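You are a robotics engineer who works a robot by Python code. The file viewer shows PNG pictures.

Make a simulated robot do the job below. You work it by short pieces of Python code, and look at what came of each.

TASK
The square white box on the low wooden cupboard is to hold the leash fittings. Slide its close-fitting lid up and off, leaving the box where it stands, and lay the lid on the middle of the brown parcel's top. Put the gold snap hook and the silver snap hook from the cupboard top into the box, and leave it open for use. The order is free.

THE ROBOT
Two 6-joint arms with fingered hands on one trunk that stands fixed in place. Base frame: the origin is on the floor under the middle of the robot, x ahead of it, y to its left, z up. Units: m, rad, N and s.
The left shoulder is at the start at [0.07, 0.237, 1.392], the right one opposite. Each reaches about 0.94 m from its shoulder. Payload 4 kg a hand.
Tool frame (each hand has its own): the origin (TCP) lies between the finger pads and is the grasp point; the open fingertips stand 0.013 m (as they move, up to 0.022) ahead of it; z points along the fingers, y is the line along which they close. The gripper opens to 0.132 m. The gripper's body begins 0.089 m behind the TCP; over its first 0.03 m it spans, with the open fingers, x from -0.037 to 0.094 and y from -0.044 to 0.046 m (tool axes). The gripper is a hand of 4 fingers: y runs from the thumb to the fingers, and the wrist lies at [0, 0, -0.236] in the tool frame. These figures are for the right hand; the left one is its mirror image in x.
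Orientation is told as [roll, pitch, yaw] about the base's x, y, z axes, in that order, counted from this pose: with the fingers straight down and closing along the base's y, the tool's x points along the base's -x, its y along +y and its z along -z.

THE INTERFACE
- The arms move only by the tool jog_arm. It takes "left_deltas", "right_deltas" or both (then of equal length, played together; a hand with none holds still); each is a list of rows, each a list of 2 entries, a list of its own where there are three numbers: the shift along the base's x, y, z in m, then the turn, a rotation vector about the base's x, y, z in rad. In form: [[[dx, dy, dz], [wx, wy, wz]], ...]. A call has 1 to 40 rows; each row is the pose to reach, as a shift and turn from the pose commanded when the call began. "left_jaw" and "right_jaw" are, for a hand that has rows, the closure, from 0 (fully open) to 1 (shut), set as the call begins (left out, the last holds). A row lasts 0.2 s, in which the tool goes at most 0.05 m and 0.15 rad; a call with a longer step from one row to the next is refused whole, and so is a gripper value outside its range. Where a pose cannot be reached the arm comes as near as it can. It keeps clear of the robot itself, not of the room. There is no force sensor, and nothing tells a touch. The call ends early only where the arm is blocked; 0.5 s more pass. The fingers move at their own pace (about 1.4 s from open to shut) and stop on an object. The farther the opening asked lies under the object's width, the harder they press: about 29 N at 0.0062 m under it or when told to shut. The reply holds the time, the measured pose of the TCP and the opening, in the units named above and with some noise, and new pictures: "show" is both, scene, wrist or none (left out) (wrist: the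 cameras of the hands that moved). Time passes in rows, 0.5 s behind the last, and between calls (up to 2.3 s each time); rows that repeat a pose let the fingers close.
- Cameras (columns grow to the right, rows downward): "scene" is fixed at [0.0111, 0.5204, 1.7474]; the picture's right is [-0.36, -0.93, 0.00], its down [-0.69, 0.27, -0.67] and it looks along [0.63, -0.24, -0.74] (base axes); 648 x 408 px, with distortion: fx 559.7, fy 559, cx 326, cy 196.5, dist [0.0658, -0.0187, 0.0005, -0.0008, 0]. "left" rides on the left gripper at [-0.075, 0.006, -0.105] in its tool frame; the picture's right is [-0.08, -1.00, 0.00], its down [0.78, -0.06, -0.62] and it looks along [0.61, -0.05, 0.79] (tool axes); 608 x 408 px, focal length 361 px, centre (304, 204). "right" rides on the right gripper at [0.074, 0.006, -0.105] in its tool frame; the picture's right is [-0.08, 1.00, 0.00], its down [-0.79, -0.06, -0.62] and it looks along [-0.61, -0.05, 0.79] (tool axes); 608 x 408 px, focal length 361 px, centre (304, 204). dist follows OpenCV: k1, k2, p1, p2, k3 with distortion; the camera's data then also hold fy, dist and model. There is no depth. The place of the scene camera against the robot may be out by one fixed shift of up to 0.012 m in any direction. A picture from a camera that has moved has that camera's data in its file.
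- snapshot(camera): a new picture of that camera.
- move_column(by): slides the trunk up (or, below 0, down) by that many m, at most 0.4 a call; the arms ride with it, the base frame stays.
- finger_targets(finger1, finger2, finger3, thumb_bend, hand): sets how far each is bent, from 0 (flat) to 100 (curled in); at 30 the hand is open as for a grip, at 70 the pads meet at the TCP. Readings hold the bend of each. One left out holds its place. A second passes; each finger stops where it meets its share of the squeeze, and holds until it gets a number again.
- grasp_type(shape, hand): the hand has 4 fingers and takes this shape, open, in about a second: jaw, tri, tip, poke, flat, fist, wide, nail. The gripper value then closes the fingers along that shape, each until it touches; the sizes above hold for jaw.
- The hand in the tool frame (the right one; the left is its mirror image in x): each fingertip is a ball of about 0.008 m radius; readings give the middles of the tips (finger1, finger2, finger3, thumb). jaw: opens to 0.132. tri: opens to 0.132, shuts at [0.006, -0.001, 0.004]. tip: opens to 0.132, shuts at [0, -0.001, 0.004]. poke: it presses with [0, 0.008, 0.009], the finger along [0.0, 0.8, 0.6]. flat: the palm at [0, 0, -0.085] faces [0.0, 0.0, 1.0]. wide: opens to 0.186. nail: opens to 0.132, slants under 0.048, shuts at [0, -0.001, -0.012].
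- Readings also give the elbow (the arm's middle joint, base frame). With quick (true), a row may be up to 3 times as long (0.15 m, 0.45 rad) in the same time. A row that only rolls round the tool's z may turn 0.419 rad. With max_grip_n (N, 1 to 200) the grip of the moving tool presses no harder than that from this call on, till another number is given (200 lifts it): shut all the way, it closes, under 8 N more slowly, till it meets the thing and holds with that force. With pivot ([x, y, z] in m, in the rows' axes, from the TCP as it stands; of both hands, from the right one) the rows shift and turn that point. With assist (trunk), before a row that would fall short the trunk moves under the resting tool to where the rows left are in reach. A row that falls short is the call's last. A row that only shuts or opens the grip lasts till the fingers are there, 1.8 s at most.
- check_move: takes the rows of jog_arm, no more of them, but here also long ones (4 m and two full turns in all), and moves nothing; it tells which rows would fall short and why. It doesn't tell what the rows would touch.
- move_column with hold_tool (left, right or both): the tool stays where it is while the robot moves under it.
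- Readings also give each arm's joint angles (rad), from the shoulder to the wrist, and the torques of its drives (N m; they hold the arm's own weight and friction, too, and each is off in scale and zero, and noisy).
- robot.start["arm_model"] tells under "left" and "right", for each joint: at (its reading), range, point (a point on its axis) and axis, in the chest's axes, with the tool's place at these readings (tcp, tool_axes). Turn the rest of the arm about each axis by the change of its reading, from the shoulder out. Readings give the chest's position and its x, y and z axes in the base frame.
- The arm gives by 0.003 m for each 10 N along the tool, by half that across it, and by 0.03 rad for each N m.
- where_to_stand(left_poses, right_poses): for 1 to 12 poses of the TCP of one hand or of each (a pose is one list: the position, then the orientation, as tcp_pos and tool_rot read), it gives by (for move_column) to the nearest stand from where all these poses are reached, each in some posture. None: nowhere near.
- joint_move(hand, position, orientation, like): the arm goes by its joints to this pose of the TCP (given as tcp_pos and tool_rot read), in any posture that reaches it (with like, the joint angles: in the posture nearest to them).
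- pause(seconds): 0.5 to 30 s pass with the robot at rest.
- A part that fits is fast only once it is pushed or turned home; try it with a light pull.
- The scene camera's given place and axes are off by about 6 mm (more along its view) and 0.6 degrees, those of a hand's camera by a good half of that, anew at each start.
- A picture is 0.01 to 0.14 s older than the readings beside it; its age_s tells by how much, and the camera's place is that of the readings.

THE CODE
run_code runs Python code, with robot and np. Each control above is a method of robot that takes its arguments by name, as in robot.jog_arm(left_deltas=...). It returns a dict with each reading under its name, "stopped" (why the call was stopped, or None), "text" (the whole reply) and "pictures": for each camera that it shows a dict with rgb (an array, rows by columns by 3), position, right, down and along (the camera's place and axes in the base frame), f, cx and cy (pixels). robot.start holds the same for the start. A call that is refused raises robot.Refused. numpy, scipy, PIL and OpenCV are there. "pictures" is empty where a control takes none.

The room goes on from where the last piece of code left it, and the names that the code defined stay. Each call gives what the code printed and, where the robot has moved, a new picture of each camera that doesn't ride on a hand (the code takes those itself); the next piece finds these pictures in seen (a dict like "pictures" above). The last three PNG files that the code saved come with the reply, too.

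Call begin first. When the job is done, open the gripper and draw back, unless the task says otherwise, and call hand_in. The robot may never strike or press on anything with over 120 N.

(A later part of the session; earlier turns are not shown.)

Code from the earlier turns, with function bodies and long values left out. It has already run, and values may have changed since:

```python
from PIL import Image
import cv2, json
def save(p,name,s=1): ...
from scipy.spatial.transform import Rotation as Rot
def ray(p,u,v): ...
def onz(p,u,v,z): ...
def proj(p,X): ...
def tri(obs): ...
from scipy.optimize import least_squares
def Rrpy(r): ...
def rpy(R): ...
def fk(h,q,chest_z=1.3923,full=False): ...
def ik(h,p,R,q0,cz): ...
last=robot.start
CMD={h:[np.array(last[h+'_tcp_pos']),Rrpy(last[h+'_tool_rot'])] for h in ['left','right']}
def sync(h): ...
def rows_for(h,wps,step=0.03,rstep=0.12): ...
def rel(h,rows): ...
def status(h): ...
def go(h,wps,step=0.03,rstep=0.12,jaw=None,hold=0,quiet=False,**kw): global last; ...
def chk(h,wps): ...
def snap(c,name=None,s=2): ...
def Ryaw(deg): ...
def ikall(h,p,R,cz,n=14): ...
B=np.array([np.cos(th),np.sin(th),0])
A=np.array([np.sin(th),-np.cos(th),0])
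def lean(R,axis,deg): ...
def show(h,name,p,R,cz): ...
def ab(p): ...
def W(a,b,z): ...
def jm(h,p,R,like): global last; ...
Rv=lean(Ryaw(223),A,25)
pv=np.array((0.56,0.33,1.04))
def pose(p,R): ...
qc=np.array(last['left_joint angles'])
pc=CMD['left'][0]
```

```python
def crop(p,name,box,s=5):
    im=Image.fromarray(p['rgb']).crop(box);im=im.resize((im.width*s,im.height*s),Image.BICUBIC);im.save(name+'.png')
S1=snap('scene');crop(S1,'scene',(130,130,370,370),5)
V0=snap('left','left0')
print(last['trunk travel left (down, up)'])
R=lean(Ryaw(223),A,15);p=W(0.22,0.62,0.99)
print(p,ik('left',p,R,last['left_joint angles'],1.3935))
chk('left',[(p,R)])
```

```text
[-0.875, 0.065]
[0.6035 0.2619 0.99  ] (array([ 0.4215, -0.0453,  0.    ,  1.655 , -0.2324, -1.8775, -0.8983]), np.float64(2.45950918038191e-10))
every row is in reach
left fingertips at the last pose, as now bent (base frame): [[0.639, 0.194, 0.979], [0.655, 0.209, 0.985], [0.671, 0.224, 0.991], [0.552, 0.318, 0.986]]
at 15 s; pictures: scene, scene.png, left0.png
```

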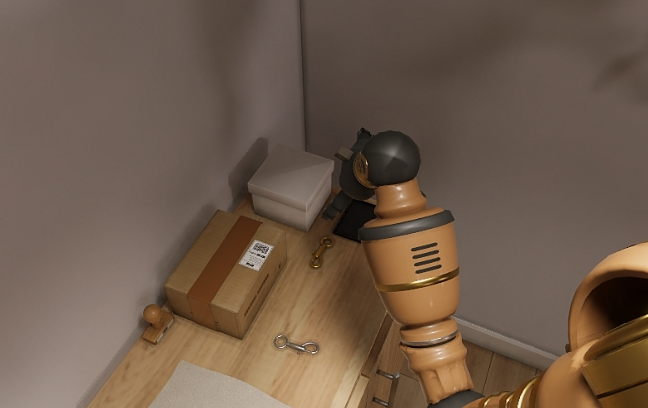

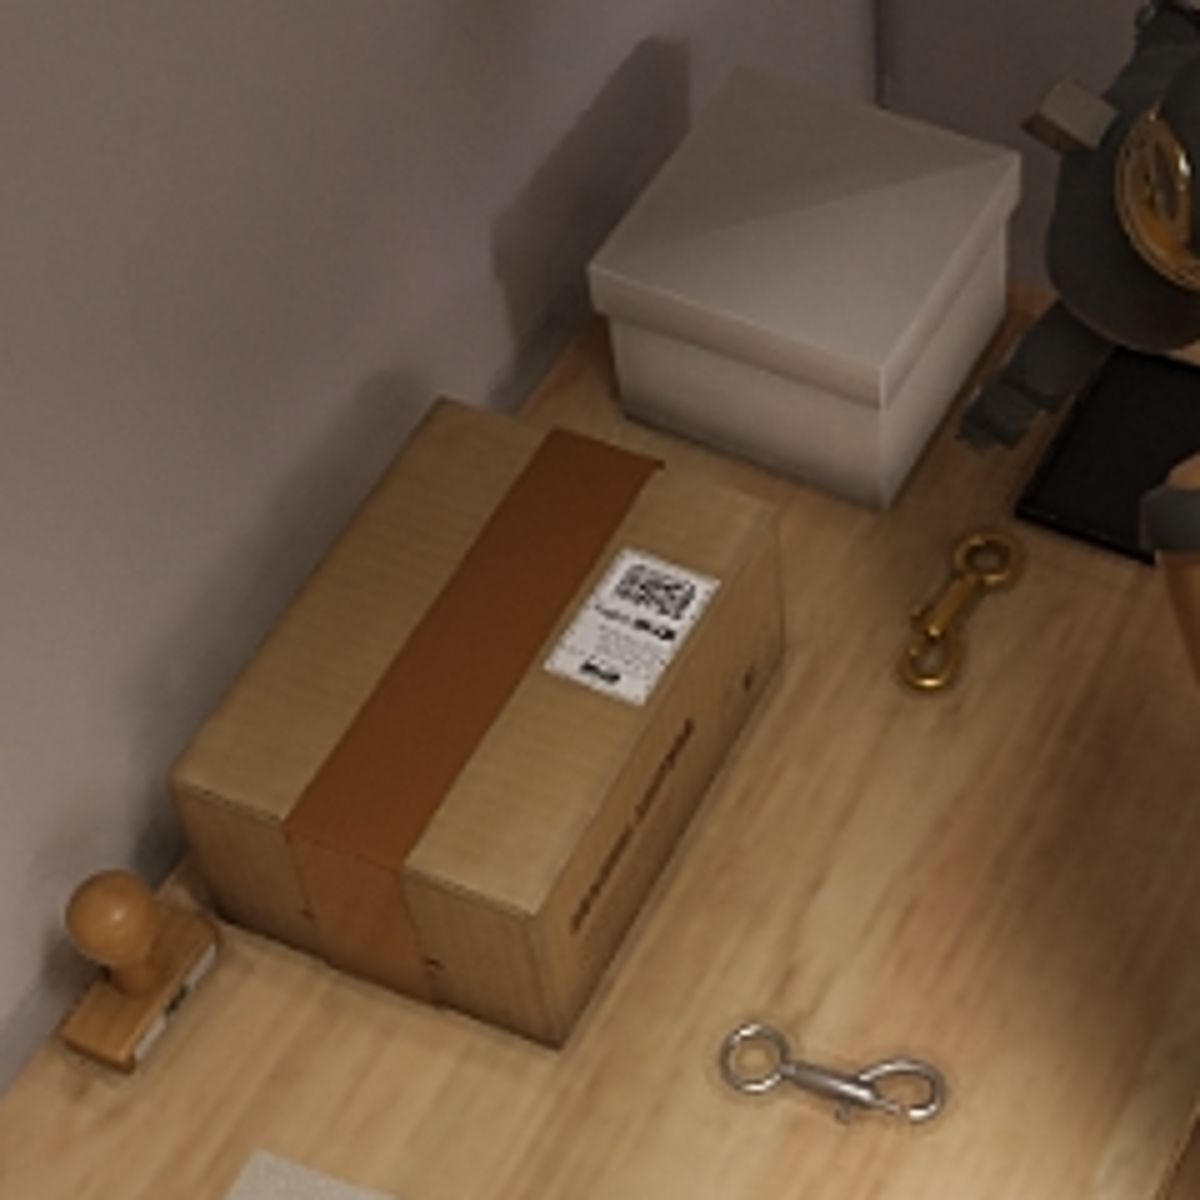

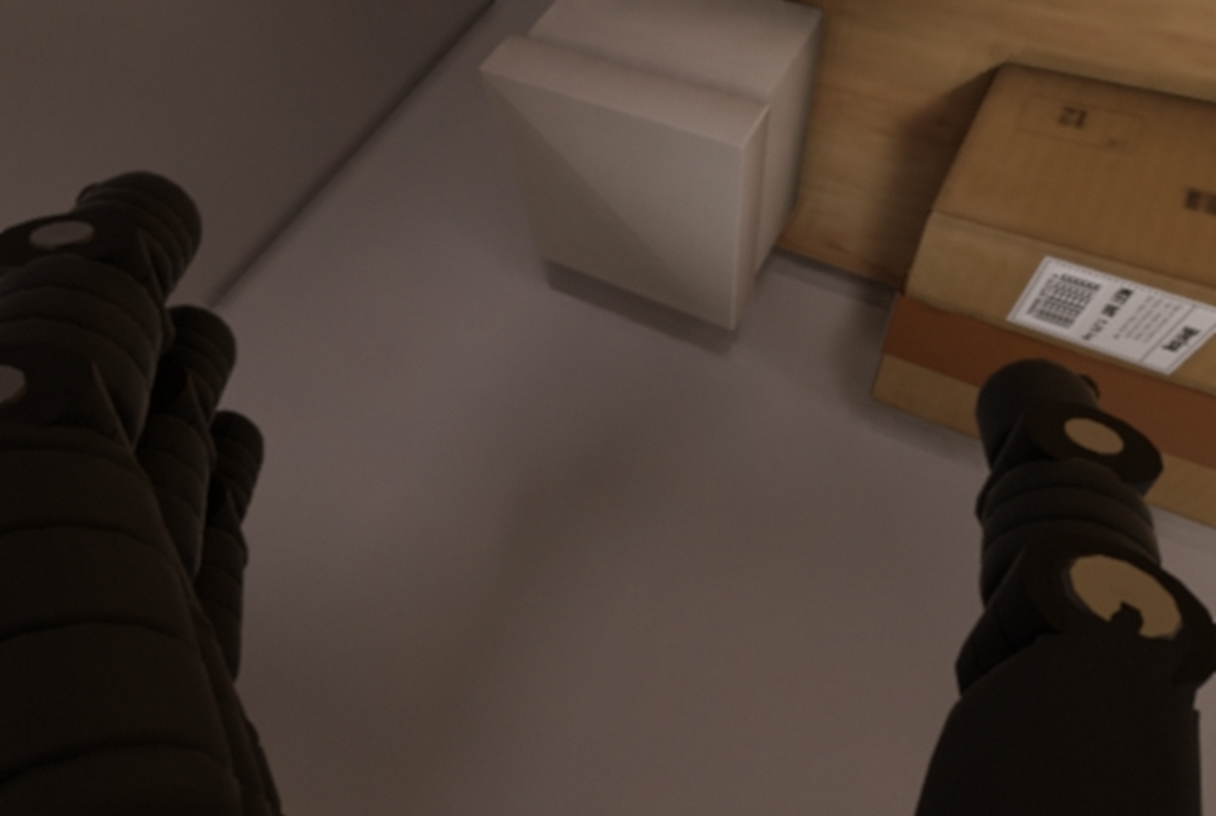

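```python
go('left',[(W(0.22,0.62,0.99),lean(Ryaw(223),A,15))])
V1=snap('left','left1')
R=lean(Ryaw(223),A,10);p=W(0.06,0.60,0.97)
print(ik('left',p,R,last['left_joint angles'],1.3935))
go('left',[(p,R)])
V2=snap('left','left2')
```

```text
left pos [0.6027, 0.2625, 0.989] rot [0.002, 0.257, -2.388] gap 0.1319 err [-0.0008  0.0006 -0.001 ] q [0.421, -0.044, 0.0, 1.662, -0.227, -1.883, -0.897] chest 1.3935 t 16.6
(array([ 0.1072,  0.4116,  0.    ,  1.9779,  0.3147, -1.9392, -0.7025]), np.float64(3.328748696981462e-10))
left pos [0.4797, 0.3644, 0.9694] rot [0.0, 0.175, -2.393] gap 0.1319 err [-0.     -0.0009 -0.0006] q [0.108, 0.41, 0.0, 1.981, 0.316, -1.943, -0.703] chest 1.3935 t 18.2
at 18 s; pictures: scene, left1.png, left2.png
```

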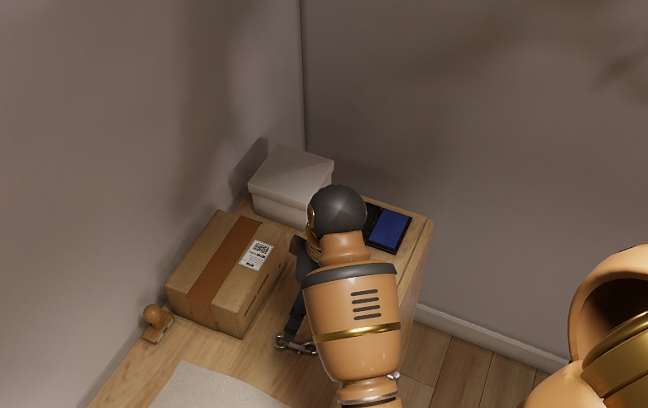

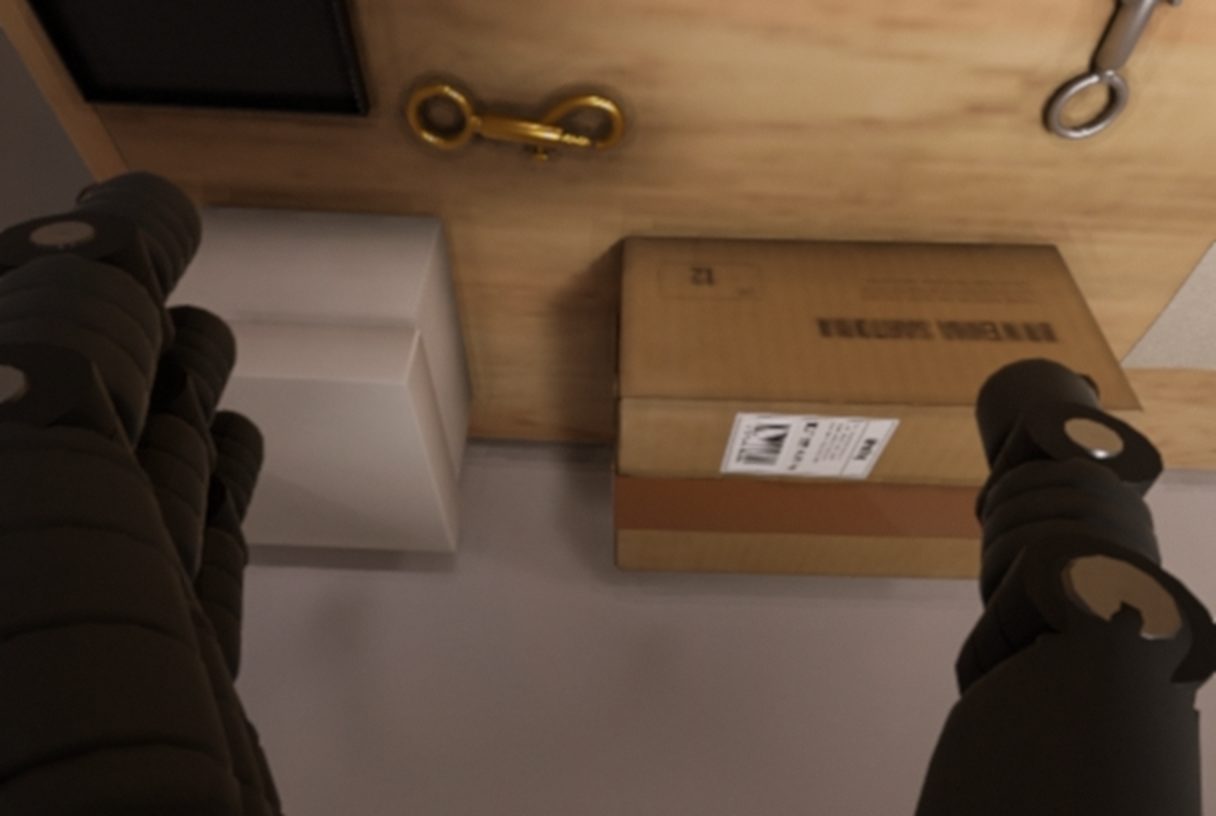

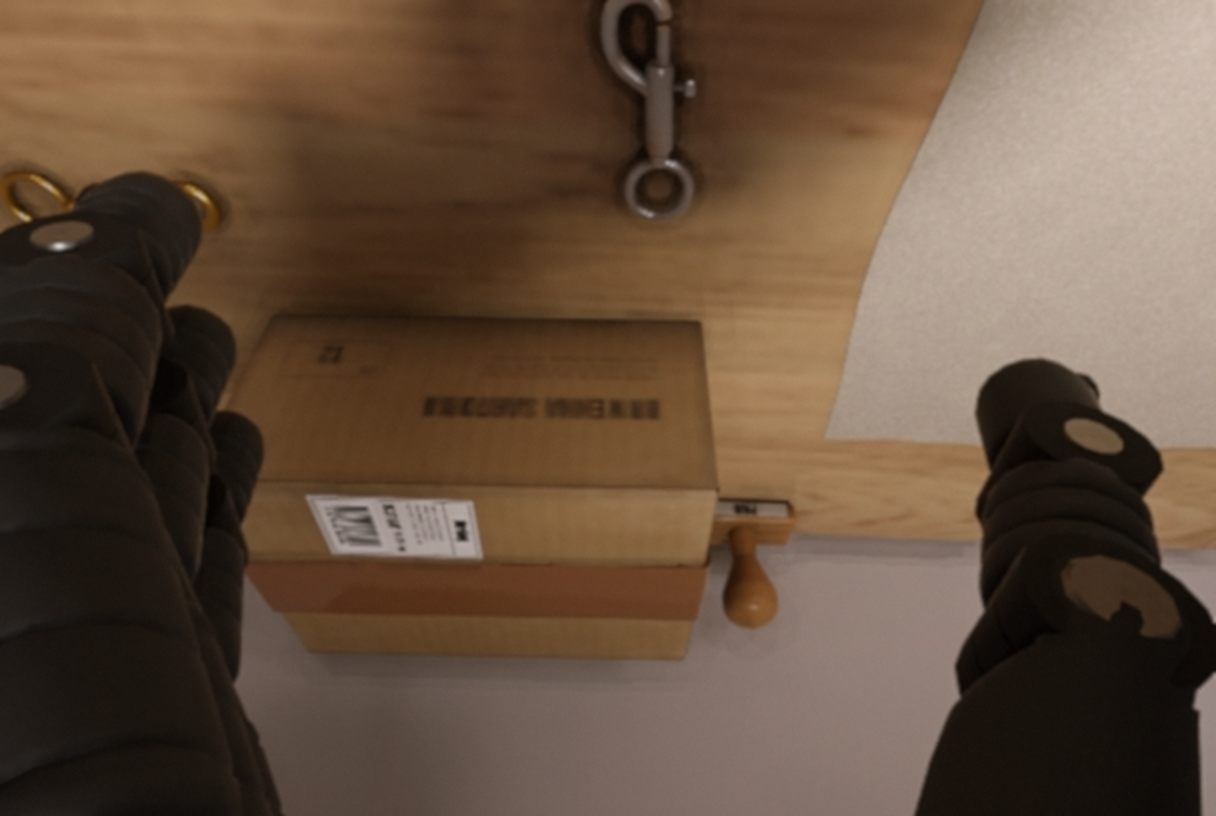

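```python
def w(p,x,y): return (p,x/2-0.0,y/2-0.0)
def s(x,y): return (S1,130+x/5,130+y/5)
OBS=dict(
 p_bfr=[w(V0,1005,62),w(V1,624,237),w(V2,277,314),s(786,655)],
 p_bfl=[w(V1,1056,246),w(V2,701,322),s(560,1047)],
 p_tfr=[w(V0,932,211),w(V1,620,398),s(778,508)],
 p_tfl=[w(V1,1143,409),w(V2,718,490),s(535,915)],
 p_tbr=[w(V0,871,398),w(V1,616,569),w(V2,309,652),s(444,397)],
 p_tbl=[w(V2,685,659),s(170,778)],
 lab1=[w(V0,1047,256),w(V1,737,413),w(V2,305,495),s(720,580)],
 lab2=[w(V0,1007,319),w(V1,721,472),w(V2,333,554),s(624,548)],
 lab3=[w(V0,1170,374),w(V1,866,478),w(V2,483,559),s(544,670)],
 lab4=[w(V1,899,419),w(V2,473,501),s(642,705)],
 l_fl=[w(V0,744,146),w(V1,406,383),s(882,368)],
 l_bl=[w(V0,734,329),w(V1,455,551),s(589,265)],
 l_fr=[w(V0,480,69),s(1021,155)],
 l_br=[w(V0,541,257),s(737,66)],
 l_sk=[w(V0,768,106),w(V1,418,331),s(882,405)],
 b_fl=[w(V0,822,10),w(V1,440,217),s(885,510)],
 b_bl=[w(V0,795,205),w(V1,472,398),s(625,412)],
 g_ring=[w(V1,441,116),w(V2,38,198),s(987,560)],
 s_ring=[w(V1,1087,104),w(V2,659,188),s(756,1058)],
 cloth=[w(V1,1120,365),w(V2,824,437),s(262,1152)],
)
def corr(p,c):
    M=np.array([p['right'],p['down'],p['along']]).T
    q=dict(p);q['position']=np.array(p['position'])+M@c[:3]
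    M2=M@Rot.from_rotvec(c[3:6]).as_matrix()
    q['right'],q['down'],q['along']=M2.T
    return q
def bundle(OBS):
    names=list(OBS);X0=np.array([tri(OBS[n])[0] for n in names])
    def f(x):
        cw,cs=x[:6],x[6:12];X=x[12:].reshape(-1,3);r=[];cache={}
        for n,Xi in zip(names,X):
            for p,u,v in OBS[n]:
                if id(p) not in cache: cache[id(p)]=corr(p,cs if 'dist' in p else cw)
                r+=list((proj(cache[id(p)],Xi)-[u,v])/0.8)
        return np.r_[r,cw[:3]/0.003,cw[3:]/0.006,cs[:3]/0.008,cs[3:]/0.01]
    s_=least_squares(f,np.r_[np.zeros(12),X0.ravel()],loss='soft_l1')
    print('rms',np.sqrt(np.mean(s_.fun[:-12]**2))*0.8,'cw',s_.x[:6],'cs',s_.x[6:12])
    return s_.x[:6],s_.x[6:12],dict(zip(names,s_.x[12:].reshape(-1,3)))
CW,CS,PT=bundle(OBS)
for n in PT: print(n,PT[n],ab(PT[n]),' raw wrist',ab(tri([o for o in OBS[n] if 'dist' not in o[0]])[0]) if len(OBS[n])>2 else '')
```

```text
rms 0.3025664977672418 cw [ 0.0009 -0.0023  0.0036  0.0033 -0.001  -0.0016] cs [ 0.0004 -0.0017 -0.0039 -0.0008 -0.0058 -0.0086]
p_bfr [0.6828 0.3543 0.7995] [0.2065 0.741  0.7995]  raw wrist [0.2059 0.7391 0.8055]
p_bfl [0.5364 0.4864 0.804 ] [0.0101 0.724  0.804 ]  raw wrist [0.0106 0.7233 0.8091]
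p_tfr [0.6812 0.3521 0.8975] [0.2071 0.7384 0.8975]  raw wrist [0.2062 0.7443 0.8959]
p_tfl [0.5363 0.4855 0.8983] [0.0106 0.7233 0.8983]  raw wrist [0.0114 0.7224 0.9034]
p_tbr [0.781  0.4607 0.8994] [0.1957 0.8854 0.8994]  raw wrist [0.1952 0.8822 0.9055]
p_tbl [0.6361 0.5929 0.9002] [0.0002 0.8696 0.9002]  raw wrist 
lab1 [0.6503 0.384  0.9017] [0.1627 0.7375 0.9017]  raw wrist [0.1624 0.7348 0.9075]
lab2 [0.6791 0.4135 0.902 ] [0.1608 0.7786 0.902 ]  raw wrist [0.1605 0.7754 0.9081]
lab3 [0.6349 0.4567 0.9023] [0.099  0.7758 0.9023]  raw wrist [0.0992 0.7725 0.9086]
lab4 [0.6062 0.4275 0.9015] [0.1008 0.7349 0.9015]  raw wrist [0.1014 0.7341 0.9064]
l_fl [0.7322 0.2906 0.9009] [0.2868 0.7337 0.9009]  raw wrist [0.286  0.7322 0.9055]
l_bl [0.8274 0.3873 0.9021] [0.281  0.8692 0.9021]  raw wrist [0.2798 0.8656 0.9081]
l_fr [0.8257 0.1938 0.904 ] [0.4214 0.7361 0.904 ]  raw wrist 
l_br [0.9242 0.2927 0.9028] [0.4163 0.8756 0.9028]  raw wrist 
l_sk [0.7337 0.2907 0.8739] [0.2877 0.7348 0.8739]  raw wrist [0.2874 0.7348 0.877 ]
b_fl [0.7389 0.2898 0.8004] [0.2919 0.738  0.8004]  raw wrist [0.2939 0.7453 0.7941]
b_bl [0.8268 0.3808 0.8054] [0.2854 0.8644 0.8054]  raw wrist [0.283  0.8563 0.8159]
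g_ring [0.6955 0.2585 0.8027] [0.2852 0.685  0.8027]  raw wrist [0.2858 0.6847 0.8066]
s_ring [0.5063 0.42   0.8054] [0.0381 0.6567 0.8054]  raw wrist [0.0385 0.6562 0.8101]
cloth [0.5366 0.5962 0.8036] [-0.0701  0.7991  0.8036]  raw wrist [-0.0686  0.7974  0.8102]
at 18 s; pictures: none, as the robot has not moved
```

```python
LC=np.mean([PT[k] for k in ['l_fl','l_bl','l_fr','l_br']],0);PC=np.mean([PT[k] for k in ['p_tfr','p_tfl','p_tbr','p_tbl']],0)
print('lid',LC,ab(LC),'parcel',PC,ab(PC))
for u,v in [('l_fl','l_bl'),('l_fr','l_br'),('l_fr','l_fl'),('l_br','l_bl'),('b_fl','b_bl'),('p_tfr','p_tbr'),('p_tfr','p_tfl'),('p_tbr','p_tbl')]:
    d=PT[v]-PT[u];print(u,v,np.linalg.norm(d).round(4),np.degrees(np.arctan2(d[1],d[0])).round(1))
th2=np.radians(45);B2=np.array([np.cos(th2),np.sin(th2),0]);A2=np.array([np.sin(th2),-np.cos(th2),0])
qs=[1,0,0,0.6,-0.4,-1.4,2.3]
for l in [22,25,28,32,36]:
  for cz in [1.12,1.18]:
    R=lean(Ryaw(45),A2,l)
    for p in [np.r_[LC[:2],0.885],np.r_[LC[:2],0.94],np.r_[PC[:2],0.915]]:
        q,e=ik('left',p,R,qs,cz);print(l,cz,p,q.round(2),round(e,4),'elbow',ab(fk('left',q,cz,True)[2][3]).round(2))
    print(robot.where_to_stand(left_poses=[pose(np.r_[LC[:2],0.885],R)])['text'])
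```

```text
lid [0.8274 0.2911 0.9025] [0.3514 0.8036 0.9025] parcel [0.6587 0.4728 0.8989] [0.1034 0.8042 0.8989]
l_fl l_bl 0.1357 45.4
l_fr l_br 0.1396 45.1
l_fr l_fl 0.1347 134.0
l_br l_bl 0.1354 135.7
b_fl b_bl 0.1266 46.0
p_tfr p_tbr 0.1475 47.4
p_tfr p_tfl 0.197 137.4
p_tbr p_tbl 0.1961 137.6
22 1.12 [0.8274 0.2911 0.885 ] [ 1.32 -0.01  0.    0.47 -0.27 -1.51  2.35] 0.0 elbow [0.12 0.47 1.06]
22 1.12 [0.8274 0.2911 0.94  ] [ 1.41 -0.01  0.    0.45 -0.27 -1.58  2.33] 0.0 elbow [0.12 0.47 1.09]
22 1.12 [0.6587 0.4728 0.915 ] [ 0.81  0.44  0.    1.5   0.12 -2.01  2.15] 0.0038 elbow [-0.06  0.5   0.92]
by: None
22 1.18 [0.8274 0.2911 0.885 ] [ 1.28 -0.01  0.    0.38 -0.28 -1.39  2.38] 0.0 elbow [0.12 0.47 1.11]
22 1.18 [0.8274 0.2911 0.94  ] [ 1.31 -0.01  0.    0.47 -0.27 -1.51  2.35] 0.0 elbow [0.12 0.47 1.12]
22 1.18 [0.6587 0.4728 0.915 ] [ 0.71  0.43  0.    1.49  0.13 -1.91  2.19] 0.0 elbow [-0.07  0.49  0.95]
by: None
25 1.12 [0.8274 0.2911 0.885 ] [ 1.25 -0.02  0.    0.59 -0.32 -1.53  2.34] 0.0 elbow [0.12 0.46 1.04]
25 1.12 [0.8274 0.2911 0.94  ] [ 1.33 -0.02  0.    0.59 -0.32 -1.61  2.32] 0.0 elbow [0.12 0.47 1.07]
25 1.12 [0.6587 0.4728 0.915 ] [ 0.79  0.43  0.    1.55  0.09 -1.99  2.15] 0.0 elbow [-0.06  0.5   0.91]
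by: None
25 1.18 [0.8274 0.2911 0.885 ] [ 1.19 -0.02  0.    0.53 -0.32 -1.42  2.38] 0.0 elbow [0.12 0.46 1.08]
25 1.18 [0.8274 0.2911 0.94  ] [ 1.24 -0.02  0.    0.59 -0.32 -1.53  2.34] 0.0 elbow [0.12 0.46 1.09]
25 1.18 [0.6587 0.4728 0.915 ] [ 0.68  0.43  0.    1.54  0.1  -1.88  2.19] 0.0 elbow [-0.08  0.48  0.95]
by: None
28 1.12 [0.8274 0.2911 0.885 ] [ 1.2  -0.04  0.    0.69 -0.36 -1.54  2.34] 0.0 elbow [0.12 0.46 1.02]
28 1.12 [0.8274 0.2911 0.94  ] [ 1.28 -0.04  0.    0.69 -0.36 -1.61  2.31] 0.0 elbow [0.12 0.46 1.05]
28 1.12 [0.6587 0.4728 0.915 ] [ 0.76  0.43  0.    1.59  0.06 -1.97  2.16] 0.0 elbow [-0.07  0.49  0.9 ]
by: None
28 1.18 [0.8274 0.2911 0.885 ] [ 1.14 -0.04  0.    0.63 -0.37 -1.42  2.38] 0.0 elbow [0.11 0.45 1.06]
28 1.18 [0.8274 0.2911 0.94  ] [ 1.19 -0.04  0.    0.68 -0.36 -1.53  2.34] 0.0 elbow [0.12 0.45 1.08]
28 1.18 [0.6587 0.4728 0.915 ] [ 0.65  0.42  0.    1.58  0.07 -1.85  2.2 ] 0.0 elbow [-0.08  0.47  0.94]
by: None
32 1.12 [0.8274 0.2911 0.885 ] [ 1.14 -0.05  0.    0.78 -0.43 -1.52  2.34] 0.0 elbow [0.12 0.45 1.  ]
32 1.12 [0.8274 0.2911 0.94  ] [ 1.22 -0.05  0.    0.79 -0.42 -1.6   2.3 ] 0.0 elbow [0.13 0.45 1.03]
32 1.12 [0.6587 0.4728 0.915 ] [ 0.72  0.42  0.    1.65  0.02 -1.92  2.16] 0.0 elbow [-0.07  0.49  0.89]
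by: None
32 1.18 [0.8274 0.2911 0.885 ] [ 1.08 -0.05  0.    0.72 -0.43 -1.41  2.38] 0.0 elbow [0.11 0.44 1.04]
32 1.18 [0.8274 0.2911 0.94  ] [ 1.13 -0.05  0.    0.78 -0.43 -1.51  2.34] 0.0 elbow [0.12 0.45 1.06]
32 1.18 [0.6587 0.4728 0.915 ] [ 0.61  0.41  0.    1.63  0.02 -1.81  2.2 ] 0.0 elbow [-0.09  0.47  0.93]
by: None
36 1.12 [0.8274 0.2911 0.885 ] [ 1.08 -0.07  0.    0.86 -0.49 -1.5   2.34] 0.0 elbow [0.12 0.44 0.98]
36 1.12 [0.8274 0.2911 0.94  ] [ 1.16 -0.07  0.    0.87 -0.48 -1.58  2.3 ] 0.0 elbow [0.13 0.44 1.01]
36 1.12 [0.6587 0.4728 0.915 ] [ 0.68  0.41  0.    1.7  -0.03 -1.88  2.16] 0.0 elbow [-0.07  0.48  0.88]
by: -0.3
36 1.18 [0.8274 0.2911 0.885 ] [ 1.02 -0.07  0.    0.8  -0.5  -1.39  2.39] 0.0 elbow [0.11 0.43 1.02]
36 1.18 [0.8274 0.2911 0.94  ] [ 1.08 -0.07  0.    0.86 -0.49 -1.49  2.34] 0.0 elbow [0.12 0.44 1.04]
36 1.18 [0.6587 0.4728 0.915 ] [ 0.57  0.4   0.    1.67 -0.03 -1.76  2.21] 0.0 elbow [-0.09  0.46  0.92]
by: -0.3
at 18 s; pictures: scene
```

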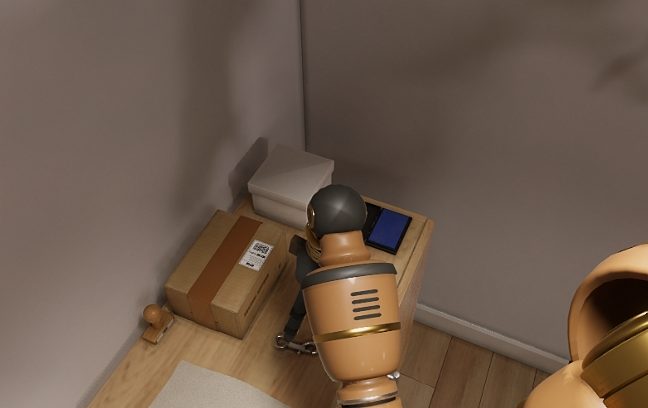

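```python
wps=[(W(0.15,0.66,1.0),lean(Ryaw(225),A2,22)),(W(0.22,0.70,1.0),lean(Ryaw(315),A2,28)),(W(0.28,0.74,1.0),lean(Ryaw(45),A2,28))]
chk('left',wps)
q=np.array(last['left_joint angles'])
for p,R in wps:
    q,e=ik('left',p,R,q,1.3935);print(q.round(2),e)
print(ik('left',p,R,q,1.18))
ok=go('left',wps,step=0.03,rstep=0.12)
```

```text
left hand would fall short: row 10 (row 10: joint 6 at its end (1 is at the shoulder); short by 0.002 m and 0.925 rad; another posture of the arm reaches the last pose; with assist the robot looks for a place from which the rows are in reach)
left fingertips at the last pose, as now bent (base frame): [[0.696, 0.368, 1.006], [0.682, 0.354, 0.996], [0.667, 0.34, 0.985], [0.787, 0.248, 0.996]]
[ 0.33  0.13  0.    1.79 -0.14 -1.84 -0.87] 4.147632474737935e-09
[ 0.48  0.    0.    1.54 -0.34 -1.65  0.69] 1.4469032503375425e-12
[ 0.68 -0.03  0.    1.2  -0.37 -1.53  2.32] 2.9866241633346864e-10
(array([ 0.9596, -0.0327,  0.    ,  1.3537, -0.3919, -1.9339,  2.1683]), np.float64(1.1591441095625264e-08))
left pos [0.7326, 0.3006, 0.9995] rot [0.003, -0.486, 0.786] gap 0.1319 err [ 0.0004  0.0007 -0.0005] q [0.681, -0.03, 0.0, 1.201, -0.368, -1.531, 2.321] chest 1.3933 t 25.1
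at 25 s; pictures: scene
```

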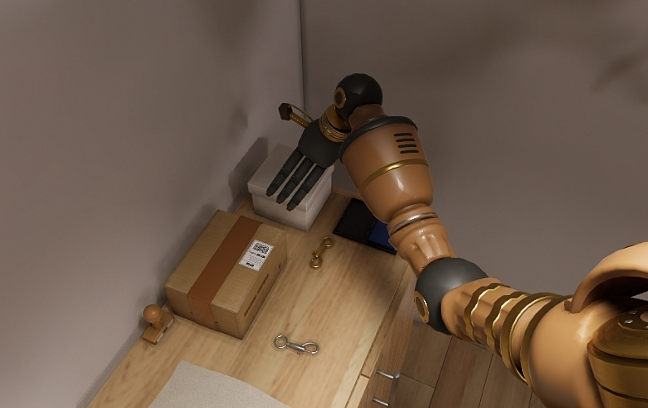

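```python
last=robot.move_column(by=-0.2,hold_tool='left');print(last['text'])
last=robot.grasp_type(shape='wide',hand='left');print(last['left_fingertips'],last['left_bend'],last['left_finger_gap'])
status('left');sync('right')
V3=snap('left','left1')
RL=lean(Ryaw(45),A2,28)
chk('left',[(np.r_[LC[:2],0.96],RL),(np.r_[LC[:2],0.885],RL)])
```

```text
time_s: 28.6
left_tcp_pos: [0.7321, 0.3002, 1.0]
left_tool_rot: [0.002, -0.486, 0.785]
left_finger_gap: 0.1319
left_shape: jaw
left_bend: [30.0, 30.0, 30.0, 30.0]
left_fingertips: [[-0.0225, 0.0741, 0.0045], [-0.0006, 0.0736, 0.0054], [0.0231, 0.074, 0.0048], [0.0005, -0.0762, 0.0047]]
left_joint angles: [0.939, -0.033, 0.0, 1.356, -0.391, -1.918, 2.175]
left_joint torques: [22.9, -0.5, -0.97, 7.66, -0.27, 0.51, -0.07]
left_elbow: [0.3747, 0.2246, 1.0058]
right_tcp_pos: [0.4347, -0.3696, 0.9131]
right_tool_rot: [0.001, 0.0, 0.001]
right_finger_gap: 0.132
right_shape: jaw
right_bend: [30.0, 30.0, 30.0, 30.0]
right_fingertips: [[0.0235, 0.0737, 0.0047], [0.0003, 0.0739, 0.0049], [-0.0227, 0.0743, 0.0051], [0.0, -0.075, 0.0043]]
right_joint angles: [-0.541, 2.416, 0.0, 2.142, -1.138, 0.675, 2.18]
right_joint torques: [11.35, 9.34, 0.15, -4.04, 0.04, -0.05, 0.03]
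right_elbow: [0.2367, -0.4758, 1.4046]
trunk travel left (down, up): [-0.675, 0.265]
chest position: [0.0001, -0.0004, 1.1931]
chest axes: [[1.0, 0.0001, -0.0004], [-0.0001, 1.0, 0.0001], [0.0004, -0.0001, 1.0]]
[[-0.0225, 0.102, -0.0117], [0.0001, 0.1016, -0.0119], [0.0229, 0.1025, -0.0125], [0.0006, -0.101, -0.0146]] [2.0, 2.0, 2.0, 0.0] 0.1858
left pos [0.7321, 0.3004, 0.9997] rot [0.0, -0.486, 0.785] gap 0.1858 err [-0.0001  0.0005 -0.0003] q [0.937, -0.033, 0.0, 1.356, -0.391, -1.918, 2.175] chest 1.1931 t 29.5
every row is in reach
left fingertips at the last pose, as now bent (base frame): [[0.766, 0.373, 0.907], [0.752, 0.359, 0.896], [0.737, 0.345, 0.885], [0.894, 0.215, 0.898]]
at 30 s; pictures: scene, left1.png
```

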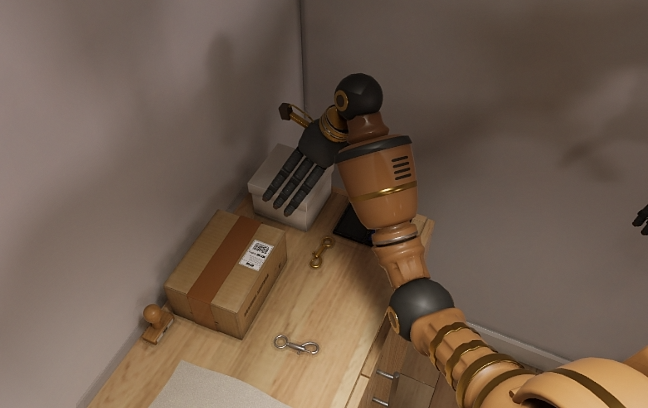

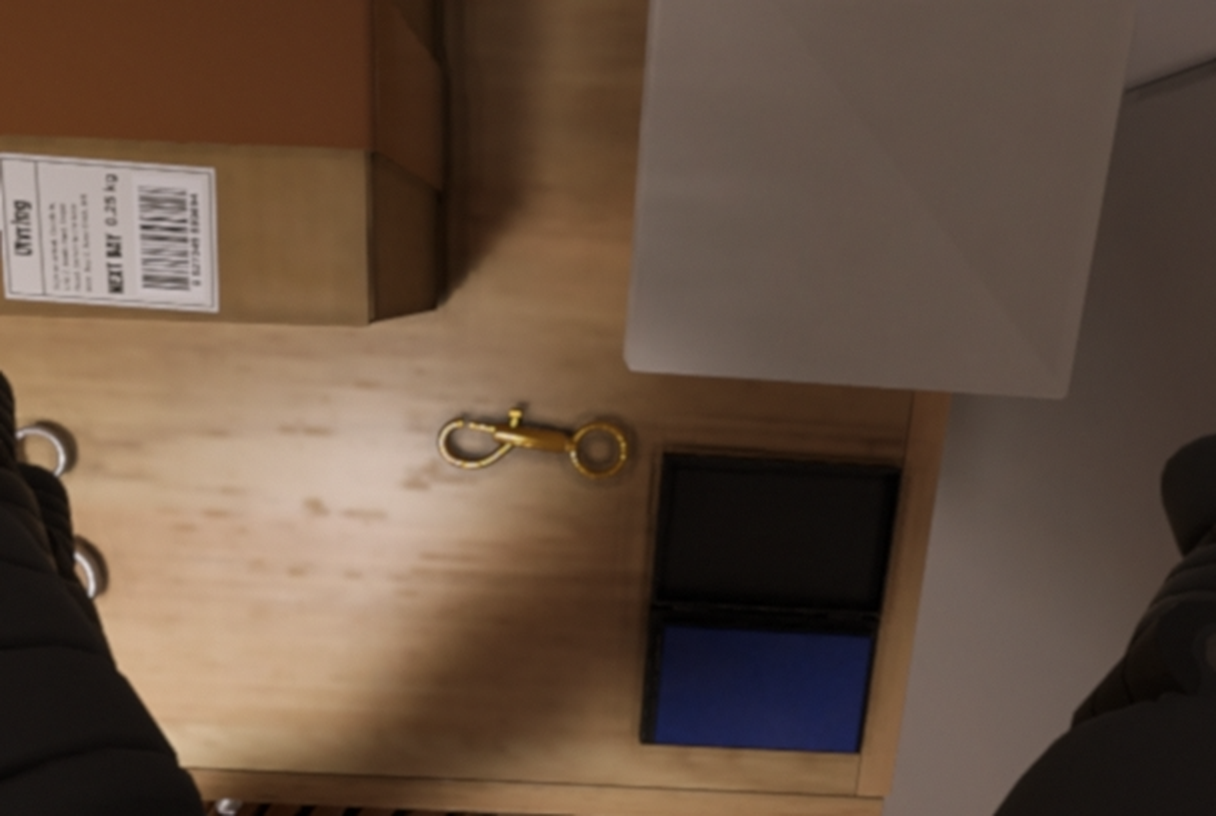

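```python
go('left',[(np.r_[LC[:2],0.975],RL)],step=0.02,jaw=0.1,hold=2)
print(last['left_fingertips'],last['left_bend'])
V4=snap('left','left1')
def overlay(p,name,pts,s=2,c=None):
    pc=corr(p,(CS if 'dist' in p else CW) if c is None else c)
    im=cv2.resize(p['rgb'],None,fx=s,fy=s,interpolation=cv2.INTER_CUBIC).copy()
    for X in pts:
        u,v=proj(pc,X)*s
        if abs(u)<1e4 and abs(v)<1e4: cv2.drawMarker(im,(int(round(u)),int(round(v))),(0,255,0),cv2.MARKER_CROSS,12,1)
    Image.fromarray(im).save(name+'.png')
overlay(V4,'left1',list(PT.values()))
overlay(V3,'left2',list(PT.values()))
```

```text
left pos [0.8268, 0.2917, 0.9746] rot [0.002, -0.486, 0.785] gap 0.1665 err [-0.0006  0.0006 -0.0004] q [1.222, -0.038, 0.0, 0.688, -0.363, -1.564, 2.328] chest 1.1931 t 31.1
[[-0.0227, 0.0909, -0.0061], [-0.0001, 0.0916, -0.0052], [0.0229, 0.0915, -0.0054], [0.0003, -0.093, -0.0078]] [14.0, 14.0, 14.0, 0.0]
at 31 s; pictures: scene, left1.png, left2.png
```

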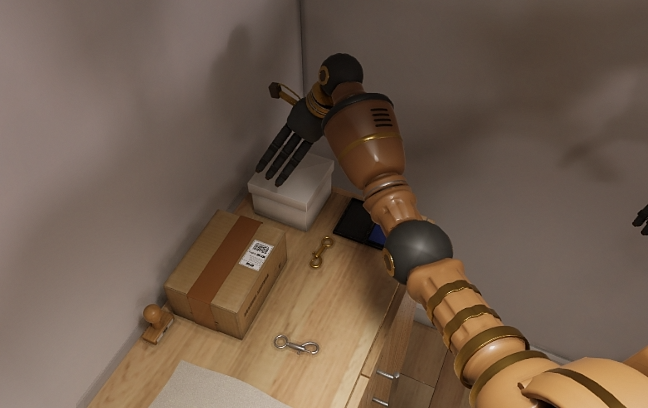

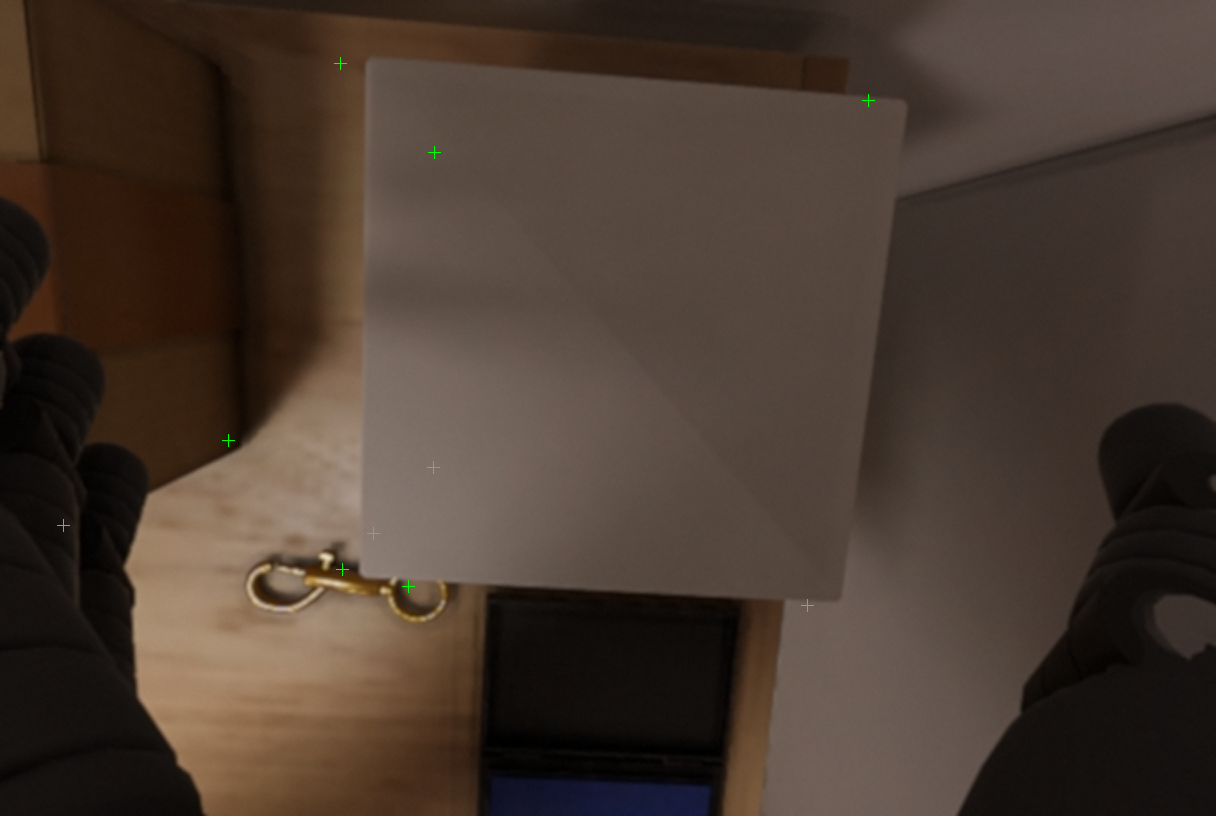

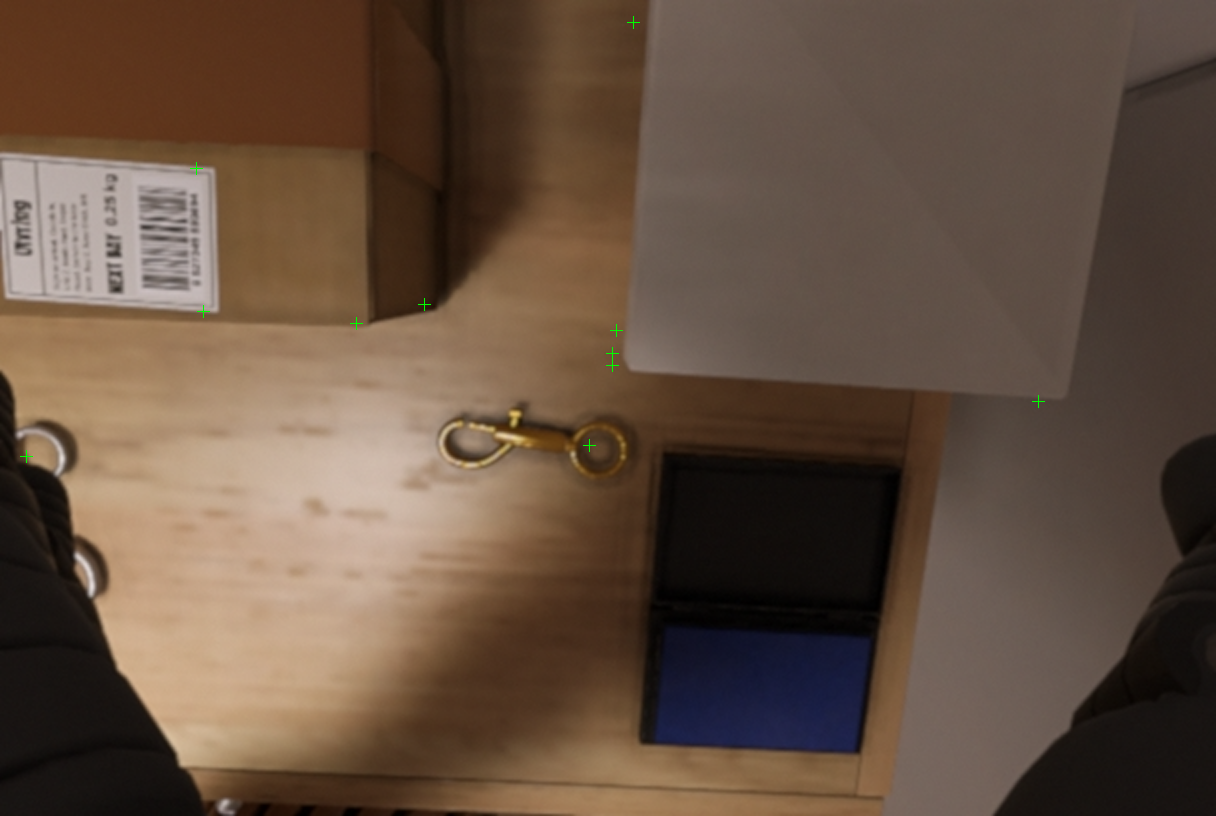

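```python
add=dict(lab2=[w(V3,215,168)],lab1=[w(V3,219,312)],lab4=[w(V3,4,298)],p_tfr=[w(V3,369,324)],p_bfr=[w(V3,438,308),w(V4,243,447)],
 l_fl=[w(V3,627,371),w(V4,362,576)],l_fr=[w(V3,1068,399),w(V4,840,601)],g_ring=[w(V3,599,450),w(V4,417,594)],l_bl=[w(V4,367,57)],l_br=[w(V4,907,101)])
for k,v in add.items(): OBS[k]=OBS[k]+v
CW,CS,PT=bundle(OBS)
for n in PT: print(n,PT[n],ab(PT[n]))
LC=np.mean([PT[k] for k in ['l_fl','l_bl','l_fr','l_br']],0);PC=np.mean([PT[k] for k in ['p_tfr','p_tfl','p_tbr','p_tbl']],0)
print('lid',LC,ab(LC),'parcel',PC,ab(PC))
for u,v in [('l_fl','l_bl'),('l_fr','l_br'),('l_fr','l_fl'),('l_br','l_bl'),('b_fl','b_bl'),('p_tfr','p_tbr'),('p_tfr','p_tfl'),('p_tbr','p_tbl')]:
    d=PT[v]-PT[u];print(u,v,np.linalg.norm(d).round(4),np.degrees(np.arctan2(d[1],d[0])).round(1))
def tips(h='left'):
    return np.array(last[h+'_tcp_pos'])+np.array(last[h+'_fingertips'])@Rrpy(last[h+'_tool_rot']).T
overlay(V4,'left1',list(PT.values())+list(tips()))
```

```text
rms 0.5239434648566413 cw [-0.0005 -0.0011  0.0032  0.0081 -0.005  -0.0037] cs [-0.0013 -0.0012 -0.0086  0.0021 -0.0026 -0.0093]
p_bfr [0.6839 0.3511 0.8006] [0.2096 0.7397 0.8006]
p_bfl [0.5383 0.4845 0.8031] [0.0128 0.7242 0.8031]
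p_tfr [0.6824 0.3503 0.8983] [0.2092 0.738  0.8983]
p_tfl [0.5382 0.4842 0.8976] [0.0129 0.7239 0.8976]
p_tbr [0.7836 0.4589 0.8989] [0.1988 0.8861 0.8989]
p_tbl [0.6388 0.592  0.8989] [0.0027 0.8709 0.8989]
lab1 [0.6518 0.3821 0.9022] [0.1651 0.7373 0.9022]
lab2 [0.681  0.4118 0.9021] [0.1633 0.7789 0.9021]
lab3 [0.6369 0.4551 0.9021] [0.1015 0.7762 0.9021]
lab4 [0.6076 0.4259 0.9021] [0.1029 0.7348 0.9021]
l_fl [0.7329 0.2877 0.9024] [0.2894 0.7322 0.9024]
l_bl [0.8315 0.3861 0.901 ] [0.2847 0.8714 0.901 ]
l_fr [0.832  0.1895 0.9031] [0.4289 0.7377 0.9031]
l_br [0.9299 0.2875 0.9032] [0.4239 0.8762 0.9032]
l_sk [0.7349 0.2883 0.8748] [0.2903 0.734  0.8748]
b_fl [0.7401 0.287  0.8014] [0.2949 0.737  0.8014]
b_bl [0.8293 0.3783 0.805 ] [0.2889 0.8645 0.805 ]
g_ring [0.6955 0.2559 0.8053] [0.2872 0.6832 0.8053]
s_ring [0.508  0.4181 0.8049] [0.0407 0.6566 0.8049]
cloth [0.5388 0.5951 0.8016] [-0.0678  0.7999  0.8016]
lid [0.8316 0.2877 0.9024] [0.3567 0.8044 0.9024] parcel [0.6607 0.4714 0.8984] [0.1059 0.8047 0.8984]
l_fl l_bl 0.1393 44.9
l_fr l_br 0.1386 45.0
l_fr l_fl 0.1395 135.3
l_br l_bl 0.1393 135.0
b_fl b_bl 0.1277 45.7
p_tfr p_tbr 0.1485 47.0
p_tfr p_tfl 0.1968 137.1
p_tbr p_tbl 0.1967 137.4
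at 31 s; pictures: left1.png
```

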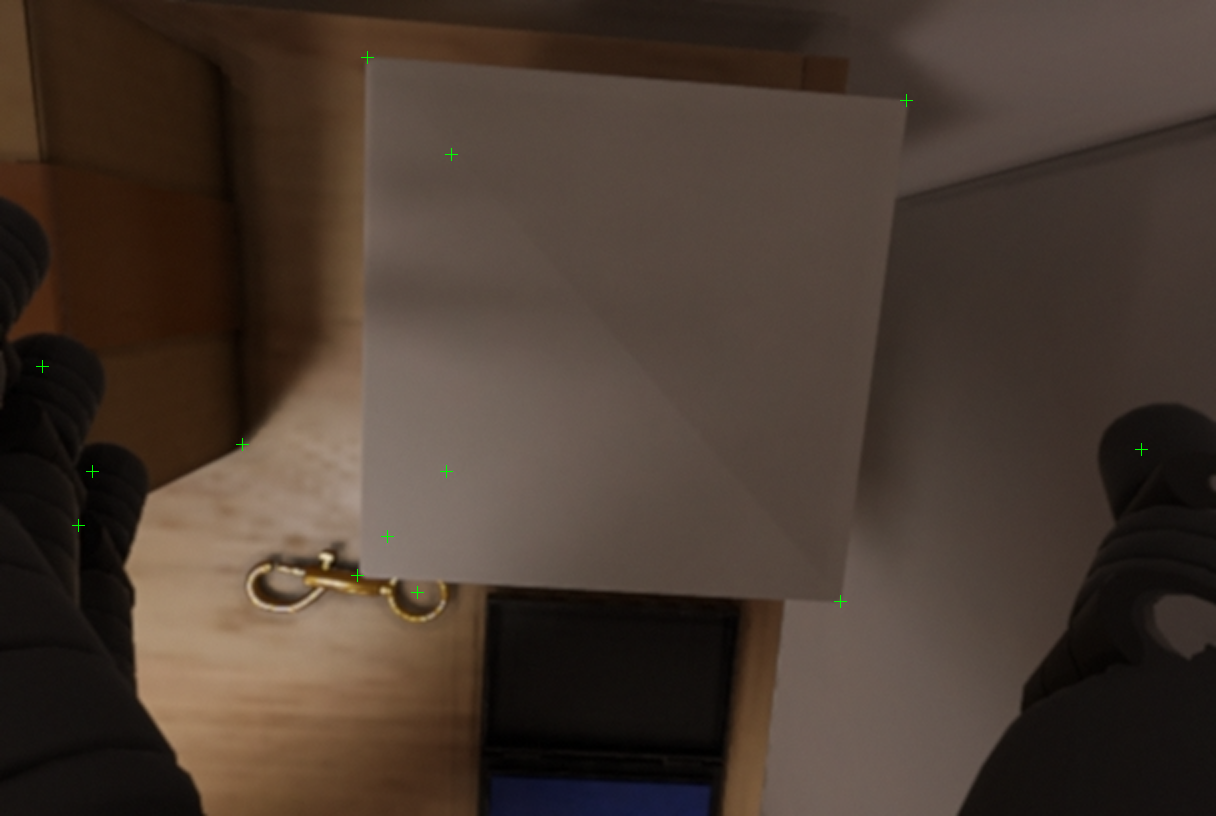

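```python
G=np.r_[LC[:2],0.891]-0.002*B2+0.001*A2
chk('left',[(np.r_[G[:2],0.94],RL),(G,RL)])
go('left',[(np.r_[G[:2],0.93],RL)],step=0.015)
go('left',[(G,RL)],step=0.008,hold=1)
print([ab(t) for t in tips()])
V5=snap('left');overlay(V5,'left1',list(PT.values())+list(tips()))
S2=snap('scene');crop(S2,'scene',(220,110,380,270),7)
```

```text
every row is in reach
left fingertips at the last pose, as now bent (base frame): [[0.779, 0.362, 0.907], [0.765, 0.348, 0.897], [0.75, 0.333, 0.886], [0.894, 0.217, 0.898]]
left pos [0.8311, 0.285, 0.9294] rot [0.0, -0.486, 0.785] gap 0.1666 err [ 0.0002 -0.0006 -0.0006] q [1.192, -0.045, 0.0, 0.614, -0.372, -1.47, 2.37] chest 1.1931 t 32.4
left pos [0.8314, 0.2858, 0.8924] rot [0.0, -0.486, 0.785] gap 0.1666 err [0.0005 0.0002 0.0014] q [1.164, -0.044, 0.0, 0.56, -0.375, -1.391, 2.398] chest 1.1931 t 34.3
[array([0.2666, 0.817 , 0.9084]), array([0.2665, 0.7975, 0.897 ]), array([0.2673, 0.777 , 0.8865]), array([0.4511, 0.8023, 0.8992])]
at 34 s; pictures: scene, left1.png, scene.png
```

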